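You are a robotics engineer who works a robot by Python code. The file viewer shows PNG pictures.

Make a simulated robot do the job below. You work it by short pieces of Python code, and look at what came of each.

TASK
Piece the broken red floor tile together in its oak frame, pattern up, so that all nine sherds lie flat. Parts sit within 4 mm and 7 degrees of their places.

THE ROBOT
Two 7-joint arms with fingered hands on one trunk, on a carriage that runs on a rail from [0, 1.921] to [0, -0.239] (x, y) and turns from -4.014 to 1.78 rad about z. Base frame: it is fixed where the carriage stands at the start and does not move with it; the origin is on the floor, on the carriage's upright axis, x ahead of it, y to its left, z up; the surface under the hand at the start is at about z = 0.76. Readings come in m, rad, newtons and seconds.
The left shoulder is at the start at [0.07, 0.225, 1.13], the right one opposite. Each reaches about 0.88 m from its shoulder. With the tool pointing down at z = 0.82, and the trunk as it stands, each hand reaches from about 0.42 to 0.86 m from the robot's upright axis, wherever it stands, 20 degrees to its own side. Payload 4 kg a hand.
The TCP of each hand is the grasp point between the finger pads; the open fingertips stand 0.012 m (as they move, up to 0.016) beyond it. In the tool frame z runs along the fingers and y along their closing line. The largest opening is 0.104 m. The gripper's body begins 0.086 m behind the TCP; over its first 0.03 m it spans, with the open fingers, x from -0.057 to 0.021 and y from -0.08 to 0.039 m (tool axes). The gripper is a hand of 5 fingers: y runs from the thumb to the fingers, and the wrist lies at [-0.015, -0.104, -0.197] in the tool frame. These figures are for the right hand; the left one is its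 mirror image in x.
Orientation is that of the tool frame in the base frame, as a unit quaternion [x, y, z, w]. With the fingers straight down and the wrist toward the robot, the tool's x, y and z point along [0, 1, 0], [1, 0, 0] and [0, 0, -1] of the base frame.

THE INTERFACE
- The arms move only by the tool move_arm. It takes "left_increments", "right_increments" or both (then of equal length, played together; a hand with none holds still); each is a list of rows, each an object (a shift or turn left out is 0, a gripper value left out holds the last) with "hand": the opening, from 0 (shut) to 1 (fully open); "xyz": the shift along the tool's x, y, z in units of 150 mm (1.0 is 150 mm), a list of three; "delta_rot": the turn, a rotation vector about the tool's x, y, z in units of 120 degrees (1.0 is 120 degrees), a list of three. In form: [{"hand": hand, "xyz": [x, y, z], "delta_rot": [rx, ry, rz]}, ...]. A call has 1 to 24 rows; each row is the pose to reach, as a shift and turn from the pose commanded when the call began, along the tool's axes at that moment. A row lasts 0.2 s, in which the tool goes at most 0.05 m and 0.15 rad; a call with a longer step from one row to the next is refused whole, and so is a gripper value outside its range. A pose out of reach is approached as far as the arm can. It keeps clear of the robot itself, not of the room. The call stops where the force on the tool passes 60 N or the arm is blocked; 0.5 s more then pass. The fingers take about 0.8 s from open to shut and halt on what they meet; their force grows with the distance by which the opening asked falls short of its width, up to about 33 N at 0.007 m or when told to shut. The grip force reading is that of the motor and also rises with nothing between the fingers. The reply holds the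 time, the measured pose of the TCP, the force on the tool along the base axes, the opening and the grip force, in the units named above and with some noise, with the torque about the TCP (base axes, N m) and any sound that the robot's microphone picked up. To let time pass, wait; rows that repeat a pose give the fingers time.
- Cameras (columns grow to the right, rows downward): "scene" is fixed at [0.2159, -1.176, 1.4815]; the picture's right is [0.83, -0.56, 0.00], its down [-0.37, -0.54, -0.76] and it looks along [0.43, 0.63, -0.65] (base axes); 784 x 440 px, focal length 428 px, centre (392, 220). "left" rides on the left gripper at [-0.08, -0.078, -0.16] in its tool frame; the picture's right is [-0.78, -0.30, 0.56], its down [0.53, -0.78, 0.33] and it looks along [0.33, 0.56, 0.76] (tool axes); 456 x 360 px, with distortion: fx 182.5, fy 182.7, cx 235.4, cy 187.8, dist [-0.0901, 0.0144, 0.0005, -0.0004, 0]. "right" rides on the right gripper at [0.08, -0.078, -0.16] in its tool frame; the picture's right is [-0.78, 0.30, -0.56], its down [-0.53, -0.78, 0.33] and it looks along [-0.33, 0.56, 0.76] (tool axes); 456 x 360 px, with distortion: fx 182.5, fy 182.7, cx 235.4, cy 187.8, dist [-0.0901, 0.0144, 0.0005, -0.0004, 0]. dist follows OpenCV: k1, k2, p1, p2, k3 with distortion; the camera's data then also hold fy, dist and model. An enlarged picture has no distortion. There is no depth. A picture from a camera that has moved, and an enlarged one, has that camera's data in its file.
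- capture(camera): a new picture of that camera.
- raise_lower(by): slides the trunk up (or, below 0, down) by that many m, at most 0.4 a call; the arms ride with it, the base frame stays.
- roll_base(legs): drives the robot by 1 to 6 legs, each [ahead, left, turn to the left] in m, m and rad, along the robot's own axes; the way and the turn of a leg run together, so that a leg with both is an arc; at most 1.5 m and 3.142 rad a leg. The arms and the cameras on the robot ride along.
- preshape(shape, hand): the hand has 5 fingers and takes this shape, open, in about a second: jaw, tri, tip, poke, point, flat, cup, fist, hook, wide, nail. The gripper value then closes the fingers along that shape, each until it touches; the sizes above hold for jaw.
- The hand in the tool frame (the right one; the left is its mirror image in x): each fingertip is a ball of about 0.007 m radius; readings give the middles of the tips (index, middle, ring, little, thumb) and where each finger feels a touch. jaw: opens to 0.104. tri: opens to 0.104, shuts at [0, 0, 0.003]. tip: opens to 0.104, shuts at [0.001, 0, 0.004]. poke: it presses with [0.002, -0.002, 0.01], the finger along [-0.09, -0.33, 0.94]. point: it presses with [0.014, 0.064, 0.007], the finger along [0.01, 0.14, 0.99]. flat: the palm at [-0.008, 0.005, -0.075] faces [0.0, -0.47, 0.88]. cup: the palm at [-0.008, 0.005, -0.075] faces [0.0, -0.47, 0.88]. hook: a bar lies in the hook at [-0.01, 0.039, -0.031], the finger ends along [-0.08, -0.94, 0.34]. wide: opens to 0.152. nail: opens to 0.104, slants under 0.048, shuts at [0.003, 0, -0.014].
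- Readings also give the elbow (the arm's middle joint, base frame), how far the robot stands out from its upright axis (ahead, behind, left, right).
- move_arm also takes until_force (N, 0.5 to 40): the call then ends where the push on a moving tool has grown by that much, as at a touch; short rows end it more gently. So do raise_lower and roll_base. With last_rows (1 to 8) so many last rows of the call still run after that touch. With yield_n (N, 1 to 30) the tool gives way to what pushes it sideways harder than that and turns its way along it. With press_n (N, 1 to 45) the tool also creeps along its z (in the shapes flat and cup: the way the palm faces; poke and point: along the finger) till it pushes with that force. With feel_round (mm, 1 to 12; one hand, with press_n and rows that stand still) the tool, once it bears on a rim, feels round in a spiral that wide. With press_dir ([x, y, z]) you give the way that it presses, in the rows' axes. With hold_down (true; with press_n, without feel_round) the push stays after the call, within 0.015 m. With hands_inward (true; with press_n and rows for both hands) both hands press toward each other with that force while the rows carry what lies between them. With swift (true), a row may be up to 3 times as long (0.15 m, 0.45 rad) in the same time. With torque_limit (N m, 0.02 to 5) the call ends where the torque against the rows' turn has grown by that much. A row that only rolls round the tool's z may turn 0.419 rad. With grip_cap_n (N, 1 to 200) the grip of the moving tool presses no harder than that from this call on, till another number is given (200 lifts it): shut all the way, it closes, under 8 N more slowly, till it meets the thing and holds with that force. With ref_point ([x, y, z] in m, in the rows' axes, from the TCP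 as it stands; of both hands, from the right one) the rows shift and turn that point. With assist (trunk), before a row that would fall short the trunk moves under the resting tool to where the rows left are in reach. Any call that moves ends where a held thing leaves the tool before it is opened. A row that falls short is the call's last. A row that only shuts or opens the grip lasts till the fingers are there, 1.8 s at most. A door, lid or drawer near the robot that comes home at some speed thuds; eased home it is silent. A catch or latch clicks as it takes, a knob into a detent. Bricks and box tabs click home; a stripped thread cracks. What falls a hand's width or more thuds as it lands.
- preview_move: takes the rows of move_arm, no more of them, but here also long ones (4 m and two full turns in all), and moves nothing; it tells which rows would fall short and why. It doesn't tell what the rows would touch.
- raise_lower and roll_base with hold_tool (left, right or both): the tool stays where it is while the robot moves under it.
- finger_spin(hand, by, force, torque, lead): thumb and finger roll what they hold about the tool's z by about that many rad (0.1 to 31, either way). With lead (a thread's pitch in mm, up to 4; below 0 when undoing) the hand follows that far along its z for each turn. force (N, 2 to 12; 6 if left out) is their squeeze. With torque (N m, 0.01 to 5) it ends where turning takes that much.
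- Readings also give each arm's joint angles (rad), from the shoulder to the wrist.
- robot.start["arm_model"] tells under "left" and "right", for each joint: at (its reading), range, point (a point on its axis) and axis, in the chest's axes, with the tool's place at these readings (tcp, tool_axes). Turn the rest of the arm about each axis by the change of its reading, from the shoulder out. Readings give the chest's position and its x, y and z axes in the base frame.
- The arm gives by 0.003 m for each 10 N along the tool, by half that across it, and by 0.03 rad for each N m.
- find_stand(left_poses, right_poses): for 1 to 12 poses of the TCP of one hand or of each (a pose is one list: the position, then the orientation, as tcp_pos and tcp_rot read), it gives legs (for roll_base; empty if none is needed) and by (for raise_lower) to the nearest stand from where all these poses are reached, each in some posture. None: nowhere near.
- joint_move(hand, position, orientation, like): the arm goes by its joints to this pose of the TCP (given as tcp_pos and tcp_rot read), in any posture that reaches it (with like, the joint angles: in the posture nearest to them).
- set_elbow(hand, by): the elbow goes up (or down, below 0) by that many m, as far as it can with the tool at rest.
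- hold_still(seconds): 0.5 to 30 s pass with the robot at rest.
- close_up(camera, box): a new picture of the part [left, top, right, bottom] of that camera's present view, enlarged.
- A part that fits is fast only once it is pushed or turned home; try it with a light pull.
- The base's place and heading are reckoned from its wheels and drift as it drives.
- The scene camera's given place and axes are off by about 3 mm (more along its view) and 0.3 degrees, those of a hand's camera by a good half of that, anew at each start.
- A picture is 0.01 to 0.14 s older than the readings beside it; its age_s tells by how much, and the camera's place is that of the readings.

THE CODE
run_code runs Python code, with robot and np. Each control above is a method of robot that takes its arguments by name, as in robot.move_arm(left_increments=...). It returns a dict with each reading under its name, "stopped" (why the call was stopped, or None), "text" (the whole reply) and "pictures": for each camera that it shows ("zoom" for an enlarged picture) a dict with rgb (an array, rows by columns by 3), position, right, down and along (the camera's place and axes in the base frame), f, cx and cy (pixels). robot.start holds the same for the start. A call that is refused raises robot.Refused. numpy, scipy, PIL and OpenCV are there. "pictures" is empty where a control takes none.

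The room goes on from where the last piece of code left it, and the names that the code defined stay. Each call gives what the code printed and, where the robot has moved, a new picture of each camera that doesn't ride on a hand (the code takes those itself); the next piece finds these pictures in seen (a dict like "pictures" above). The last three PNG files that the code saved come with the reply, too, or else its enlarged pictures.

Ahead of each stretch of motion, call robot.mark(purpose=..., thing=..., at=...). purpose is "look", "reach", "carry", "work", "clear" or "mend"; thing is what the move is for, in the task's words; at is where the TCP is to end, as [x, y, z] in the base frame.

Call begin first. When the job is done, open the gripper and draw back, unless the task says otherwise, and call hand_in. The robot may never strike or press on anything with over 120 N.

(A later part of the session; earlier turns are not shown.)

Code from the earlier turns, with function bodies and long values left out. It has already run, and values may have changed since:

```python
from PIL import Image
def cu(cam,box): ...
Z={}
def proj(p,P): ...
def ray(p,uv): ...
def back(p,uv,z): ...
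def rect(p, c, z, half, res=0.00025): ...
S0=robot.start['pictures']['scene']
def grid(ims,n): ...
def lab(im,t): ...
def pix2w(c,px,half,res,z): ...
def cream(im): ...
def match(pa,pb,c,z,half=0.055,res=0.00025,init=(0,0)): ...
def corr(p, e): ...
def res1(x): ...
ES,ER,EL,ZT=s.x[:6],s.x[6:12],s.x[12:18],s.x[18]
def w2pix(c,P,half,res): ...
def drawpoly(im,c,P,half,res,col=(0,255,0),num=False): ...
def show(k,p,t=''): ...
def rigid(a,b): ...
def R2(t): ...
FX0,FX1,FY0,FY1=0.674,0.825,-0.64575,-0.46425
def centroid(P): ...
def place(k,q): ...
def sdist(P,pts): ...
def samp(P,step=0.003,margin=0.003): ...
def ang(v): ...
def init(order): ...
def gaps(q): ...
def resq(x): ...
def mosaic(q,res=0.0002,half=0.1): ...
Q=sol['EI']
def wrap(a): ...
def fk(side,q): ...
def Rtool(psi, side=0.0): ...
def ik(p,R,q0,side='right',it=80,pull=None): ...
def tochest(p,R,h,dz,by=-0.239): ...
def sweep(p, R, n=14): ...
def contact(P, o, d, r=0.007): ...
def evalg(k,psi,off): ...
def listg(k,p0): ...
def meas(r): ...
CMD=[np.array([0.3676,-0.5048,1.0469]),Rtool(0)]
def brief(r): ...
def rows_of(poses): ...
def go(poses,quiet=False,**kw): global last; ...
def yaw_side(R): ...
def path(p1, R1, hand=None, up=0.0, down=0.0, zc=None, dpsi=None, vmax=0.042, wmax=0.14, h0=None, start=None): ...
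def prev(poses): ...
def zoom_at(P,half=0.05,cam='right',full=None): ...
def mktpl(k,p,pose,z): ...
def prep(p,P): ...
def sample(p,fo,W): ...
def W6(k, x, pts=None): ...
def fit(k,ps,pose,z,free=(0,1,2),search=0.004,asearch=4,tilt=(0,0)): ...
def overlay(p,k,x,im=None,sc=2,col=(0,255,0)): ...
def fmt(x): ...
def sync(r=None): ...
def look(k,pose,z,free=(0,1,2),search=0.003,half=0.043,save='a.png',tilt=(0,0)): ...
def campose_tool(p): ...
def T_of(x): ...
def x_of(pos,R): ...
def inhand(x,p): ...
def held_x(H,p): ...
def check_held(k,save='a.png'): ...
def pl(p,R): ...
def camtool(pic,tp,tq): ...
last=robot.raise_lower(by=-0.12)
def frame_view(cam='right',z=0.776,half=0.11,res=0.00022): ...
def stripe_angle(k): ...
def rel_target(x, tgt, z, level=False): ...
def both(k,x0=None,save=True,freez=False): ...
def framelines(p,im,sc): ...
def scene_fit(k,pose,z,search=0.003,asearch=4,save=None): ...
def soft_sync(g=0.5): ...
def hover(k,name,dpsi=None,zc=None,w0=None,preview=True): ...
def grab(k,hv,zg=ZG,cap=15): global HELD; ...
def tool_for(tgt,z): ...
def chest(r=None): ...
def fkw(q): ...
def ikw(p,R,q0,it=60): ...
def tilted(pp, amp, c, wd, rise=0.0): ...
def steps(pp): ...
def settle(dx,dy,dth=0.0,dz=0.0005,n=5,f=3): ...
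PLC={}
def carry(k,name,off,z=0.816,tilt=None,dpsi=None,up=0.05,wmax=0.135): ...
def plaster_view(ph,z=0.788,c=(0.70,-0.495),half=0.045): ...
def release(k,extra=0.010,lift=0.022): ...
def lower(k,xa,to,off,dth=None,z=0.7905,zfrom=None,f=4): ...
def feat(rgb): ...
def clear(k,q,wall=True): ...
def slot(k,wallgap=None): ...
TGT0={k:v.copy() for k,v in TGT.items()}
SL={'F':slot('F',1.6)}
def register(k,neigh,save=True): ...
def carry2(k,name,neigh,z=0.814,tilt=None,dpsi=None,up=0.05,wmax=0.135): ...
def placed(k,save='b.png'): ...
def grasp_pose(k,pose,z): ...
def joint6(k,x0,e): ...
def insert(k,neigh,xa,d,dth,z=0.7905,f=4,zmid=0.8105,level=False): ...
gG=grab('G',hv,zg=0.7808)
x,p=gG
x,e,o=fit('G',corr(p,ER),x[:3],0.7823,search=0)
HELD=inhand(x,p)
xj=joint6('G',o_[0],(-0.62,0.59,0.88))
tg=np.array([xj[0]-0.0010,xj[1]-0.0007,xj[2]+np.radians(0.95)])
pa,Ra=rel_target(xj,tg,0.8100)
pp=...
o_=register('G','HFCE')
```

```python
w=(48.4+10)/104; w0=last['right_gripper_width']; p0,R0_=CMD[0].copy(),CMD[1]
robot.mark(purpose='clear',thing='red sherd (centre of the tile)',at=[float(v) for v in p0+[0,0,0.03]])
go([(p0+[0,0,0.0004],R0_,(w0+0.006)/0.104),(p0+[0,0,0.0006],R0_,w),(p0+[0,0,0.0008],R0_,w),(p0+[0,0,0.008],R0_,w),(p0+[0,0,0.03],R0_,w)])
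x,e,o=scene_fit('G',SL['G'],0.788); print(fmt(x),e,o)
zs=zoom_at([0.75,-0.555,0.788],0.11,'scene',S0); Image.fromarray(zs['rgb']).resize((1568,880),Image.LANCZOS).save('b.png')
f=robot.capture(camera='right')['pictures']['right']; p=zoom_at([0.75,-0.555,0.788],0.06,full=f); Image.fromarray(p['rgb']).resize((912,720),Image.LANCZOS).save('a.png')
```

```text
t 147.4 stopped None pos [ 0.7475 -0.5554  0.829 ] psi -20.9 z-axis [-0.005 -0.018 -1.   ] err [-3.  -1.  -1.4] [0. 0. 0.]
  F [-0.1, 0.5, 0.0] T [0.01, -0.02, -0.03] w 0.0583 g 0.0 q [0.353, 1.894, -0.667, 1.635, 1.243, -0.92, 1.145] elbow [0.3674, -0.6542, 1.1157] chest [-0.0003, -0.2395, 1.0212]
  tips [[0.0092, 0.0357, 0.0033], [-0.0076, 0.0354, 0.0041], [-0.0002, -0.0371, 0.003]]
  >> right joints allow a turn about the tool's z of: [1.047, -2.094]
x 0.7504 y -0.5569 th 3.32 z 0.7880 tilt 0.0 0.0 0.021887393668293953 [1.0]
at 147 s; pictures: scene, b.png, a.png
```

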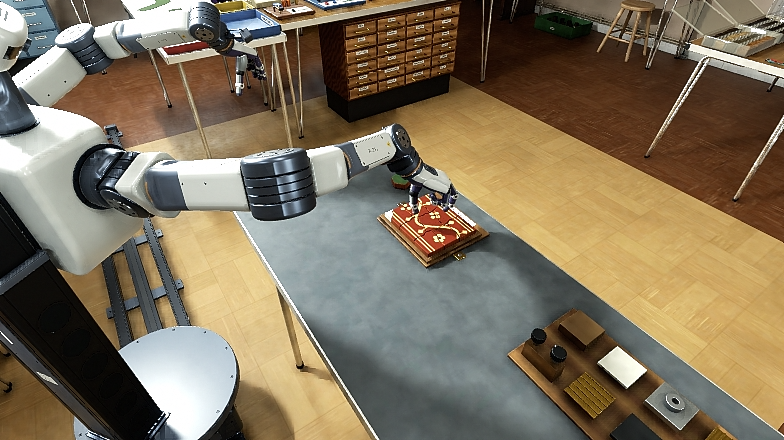

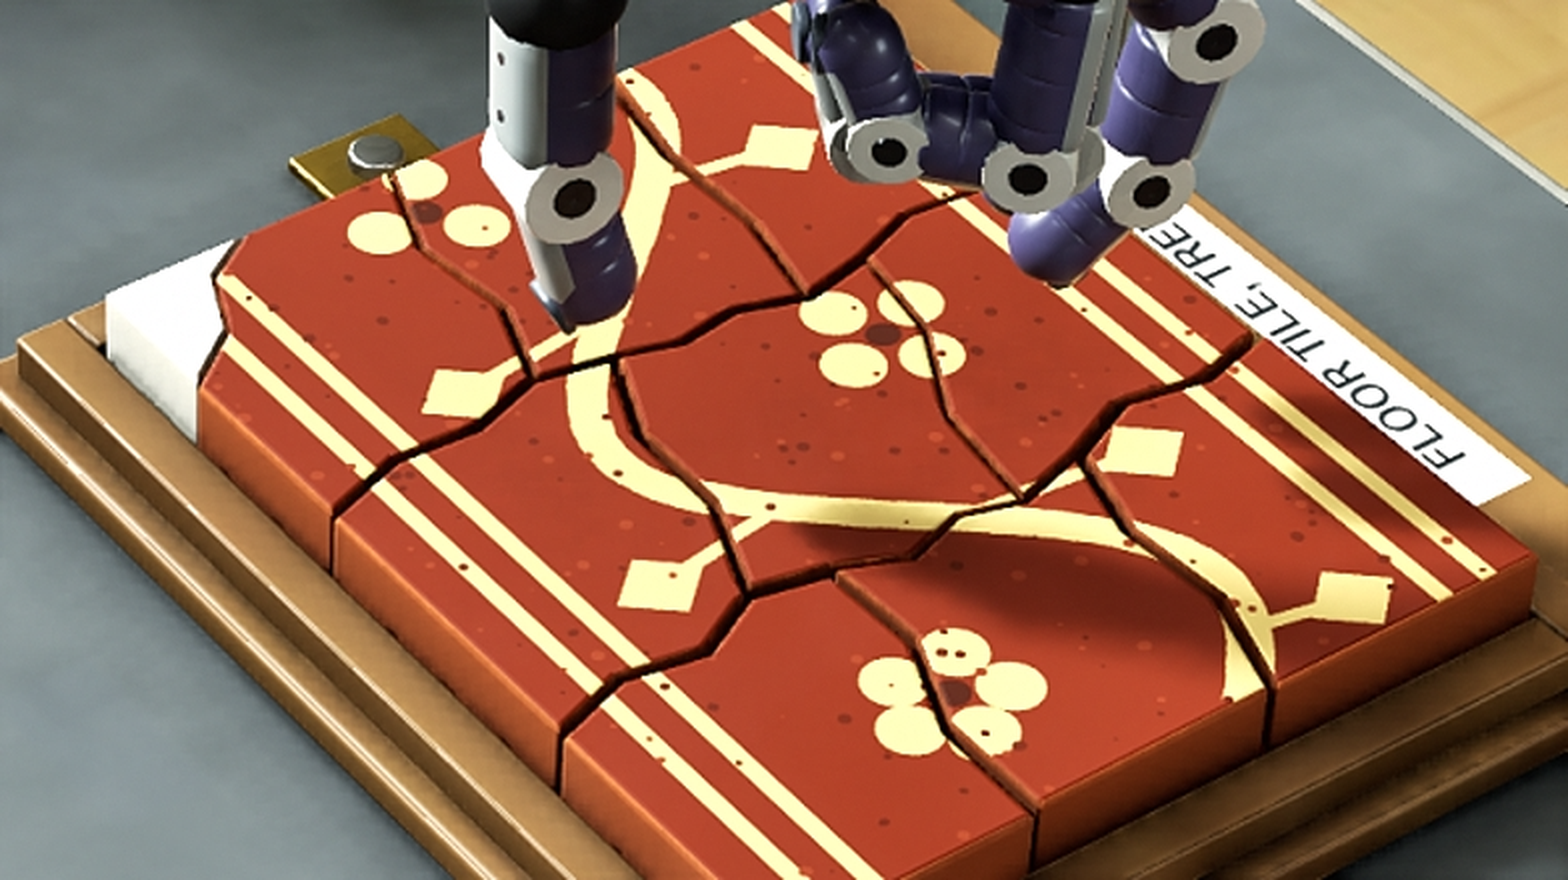

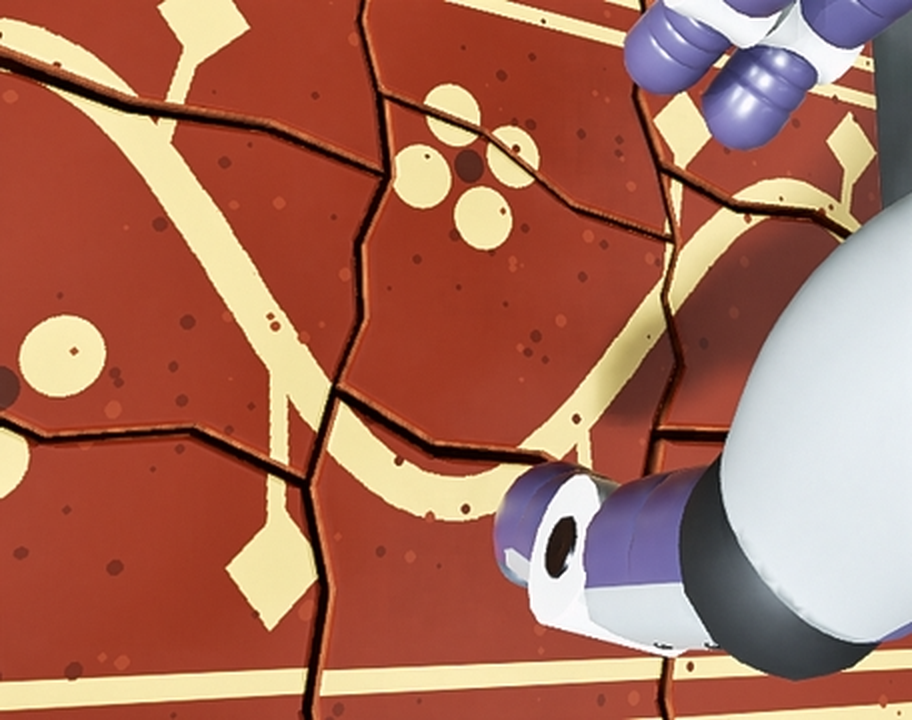

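```python
soft_sync(0.4)
pe=np.array([0.62,-0.50,0.95])
robot.mark(purpose='clear',thing='red floor tile',at=[float(v) for v in pe])
pp=path(pe,CMD[1],hand=1.0,h0=w,up=0.02)
t=robot.preview_move(right_increments=rows_of(pp))['text']; print(t.split('\n')[0]); assert 'every row' in t
go(pp)
f=robot.capture(camera='right')['pictures']['right']
for k in 'CIAFGDHEB':
    q0=PLC.get(k,SL.get(k))
    zs=corr(zoom_at([*q0[:2],0.788],0.055,'scene',S0),ES); x,e,o=fit(k,zs,q0,0.788,search=0.002,asearch=2)
    y,e2,o2=fit(k,zs,x[:3],0.788,free=(0,1,2,4,5),search=0)
    print(k,'off its place mm',np.round((x[:2]-Q[k][:2])*1000,1),'deg',round(np.degrees(wrap(x[2]-TGT0[k][2])),1),'lean',np.round(np.degrees(y[4:]),1),round(e,3),o)
zs=zoom_at([0.75,-0.555,0.78],0.135,'scene',S0); Image.fromarray(zs['rgb']).resize((1568,880),Image.LANCZOS).save('a.png')
im=rect(corr(zs,ES),(0.7495,-0.555),0.788,0.11,0.00022); drawpoly(im,(0.7495,-0.555),[(FX0,FY0),(FX0,FY1),(FX1,FY1),(FX1,FY0)],0.11,0.00022); Image.fromarray(im).save('b.png')
g1=cu('scene',[335,144,465,217]); Image.fromarray(np.vstack([Z['A']['rgb'],cu('scene',[313,131,443,204])['rgb']])).save('c.png')
```

```text
every row is in reach
t 149.4 stopped None pos [ 0.6194 -0.5003  0.949 ] psi -21.0 z-axis [-0.001 -0.02  -1.   ] err [-0.6 -0.3 -1. ] [-0.12 -0.23 -0.09]
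  F [-0.1, 0.2, 1.5] T [-0.03, -0.03, 0.0] w 0.0989 g 0.0 q [0.579, 2.292, -0.644, 2.1, 1.478, -1.08, 1.262] elbow [0.2591, -0.6566, 1.2089] chest [0.0002, -0.2392, 1.0201]
  tips [[0.0089, 0.0591, 0.0033], [-0.0085, 0.0593, 0.0037], [-0.0005, -0.0603, 0.0022]]
  >> right joints allow a turn about the tool's z of: [2.618, -2.443]
C off its place mm [0.3 0.9] deg -0.2 lean [0.2 0.2] 0.023 [1.0]
I off its place mm [0.2 0.4] deg -0.2 lean [ 0.1 -0. ] 0.013 [1.0]
A off its place mm [ 1.  -0.2] deg -0.3 lean [-0.3  0. ] 0.091 [1.0]
F off its place mm [-0.6  0.5] deg 0.9 lean [-0.1 -0.1] 0.03 [1.0]
G off its place mm [-0.1 -0. ] deg -0.6 lean [ 0. -0.] 0.019 [1.0]
D off its place mm [0.1 0.1] deg -0.2 lean [-0. -0.] 0.021 [1.0]
H off its place mm [-0.8  0.2] deg 0.3 lean [0.1 0. ] 0.013 [1.0]
E off its place mm [-1.1 -0.5] deg 0.2 lean [ 0. -0.] 0.022 [1.0]
B off its place mm [-1.  -1.7] deg -0.0 lean [-1.4  0. ] 0.06 [1.0]
at 149 s; pictures: scene, a.png, b.png, c.png
```

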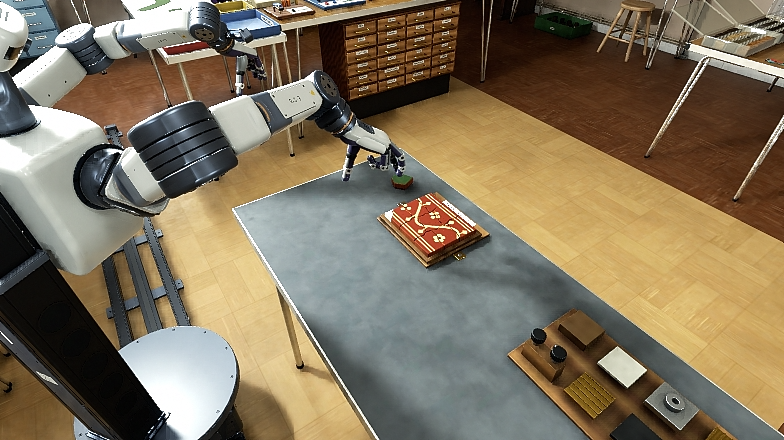

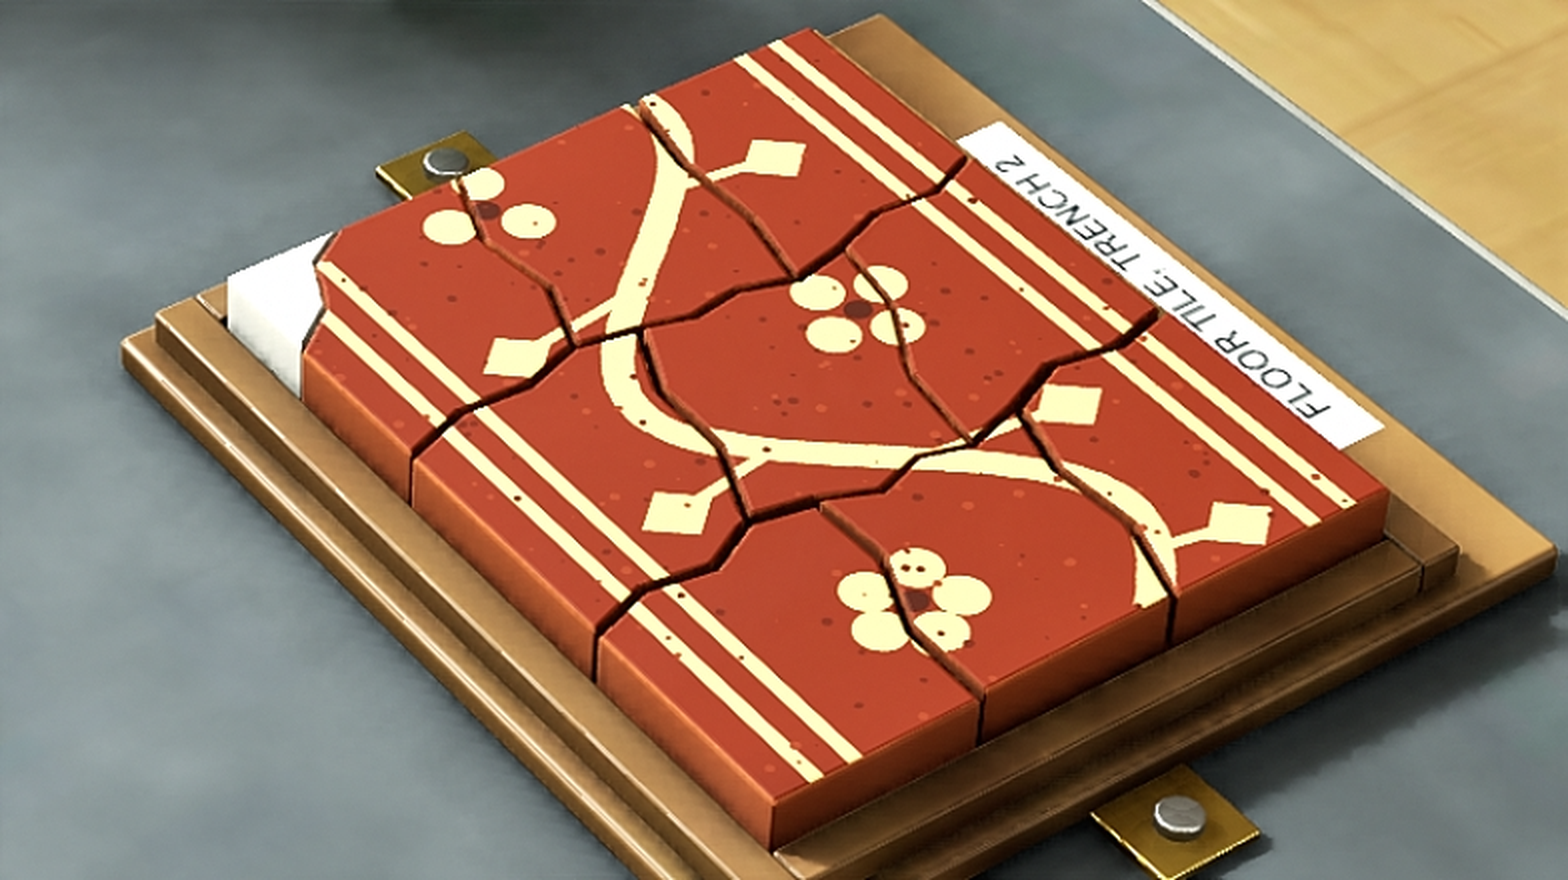

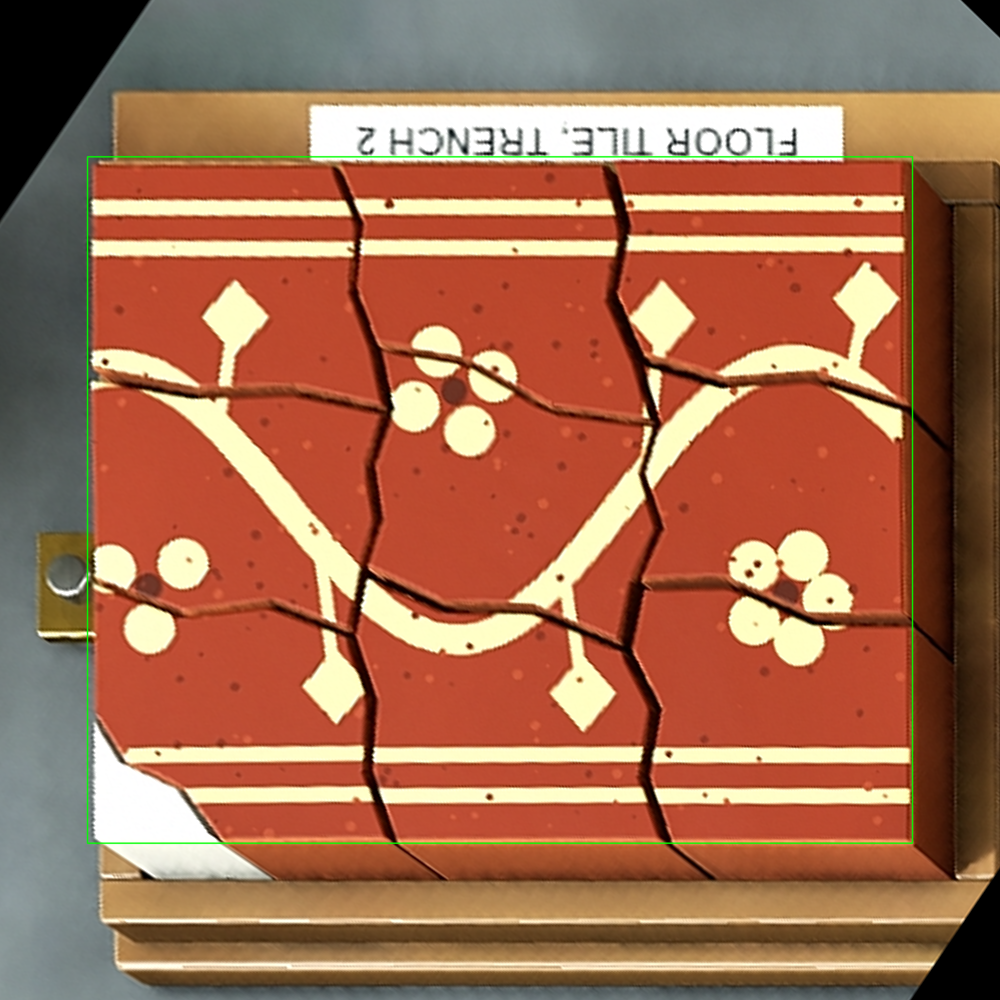

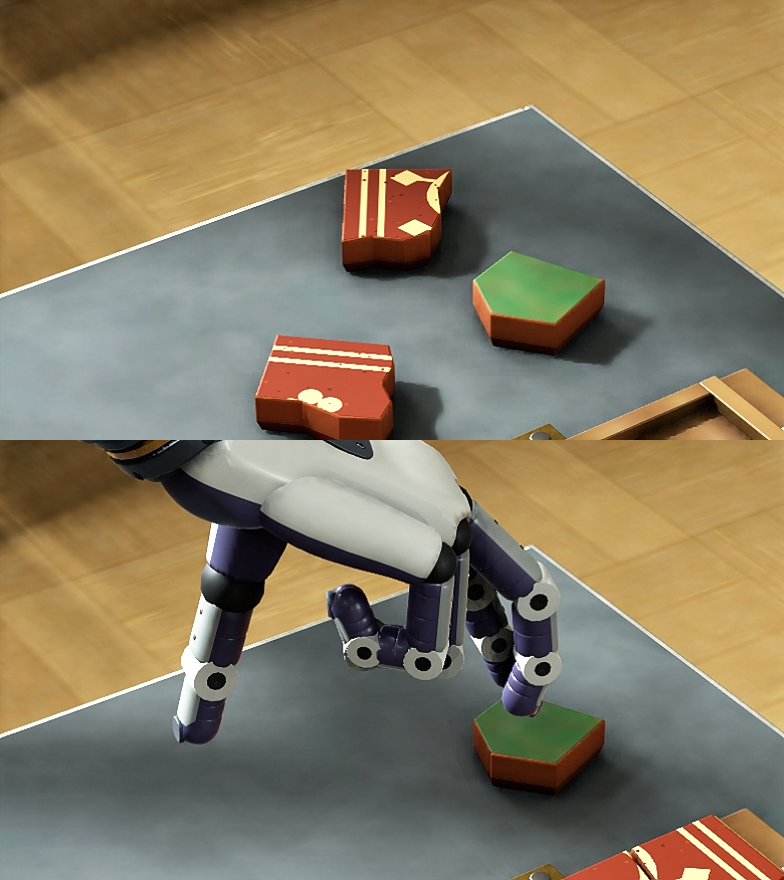

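Request:
hand_in()

```text
Handed in.
```

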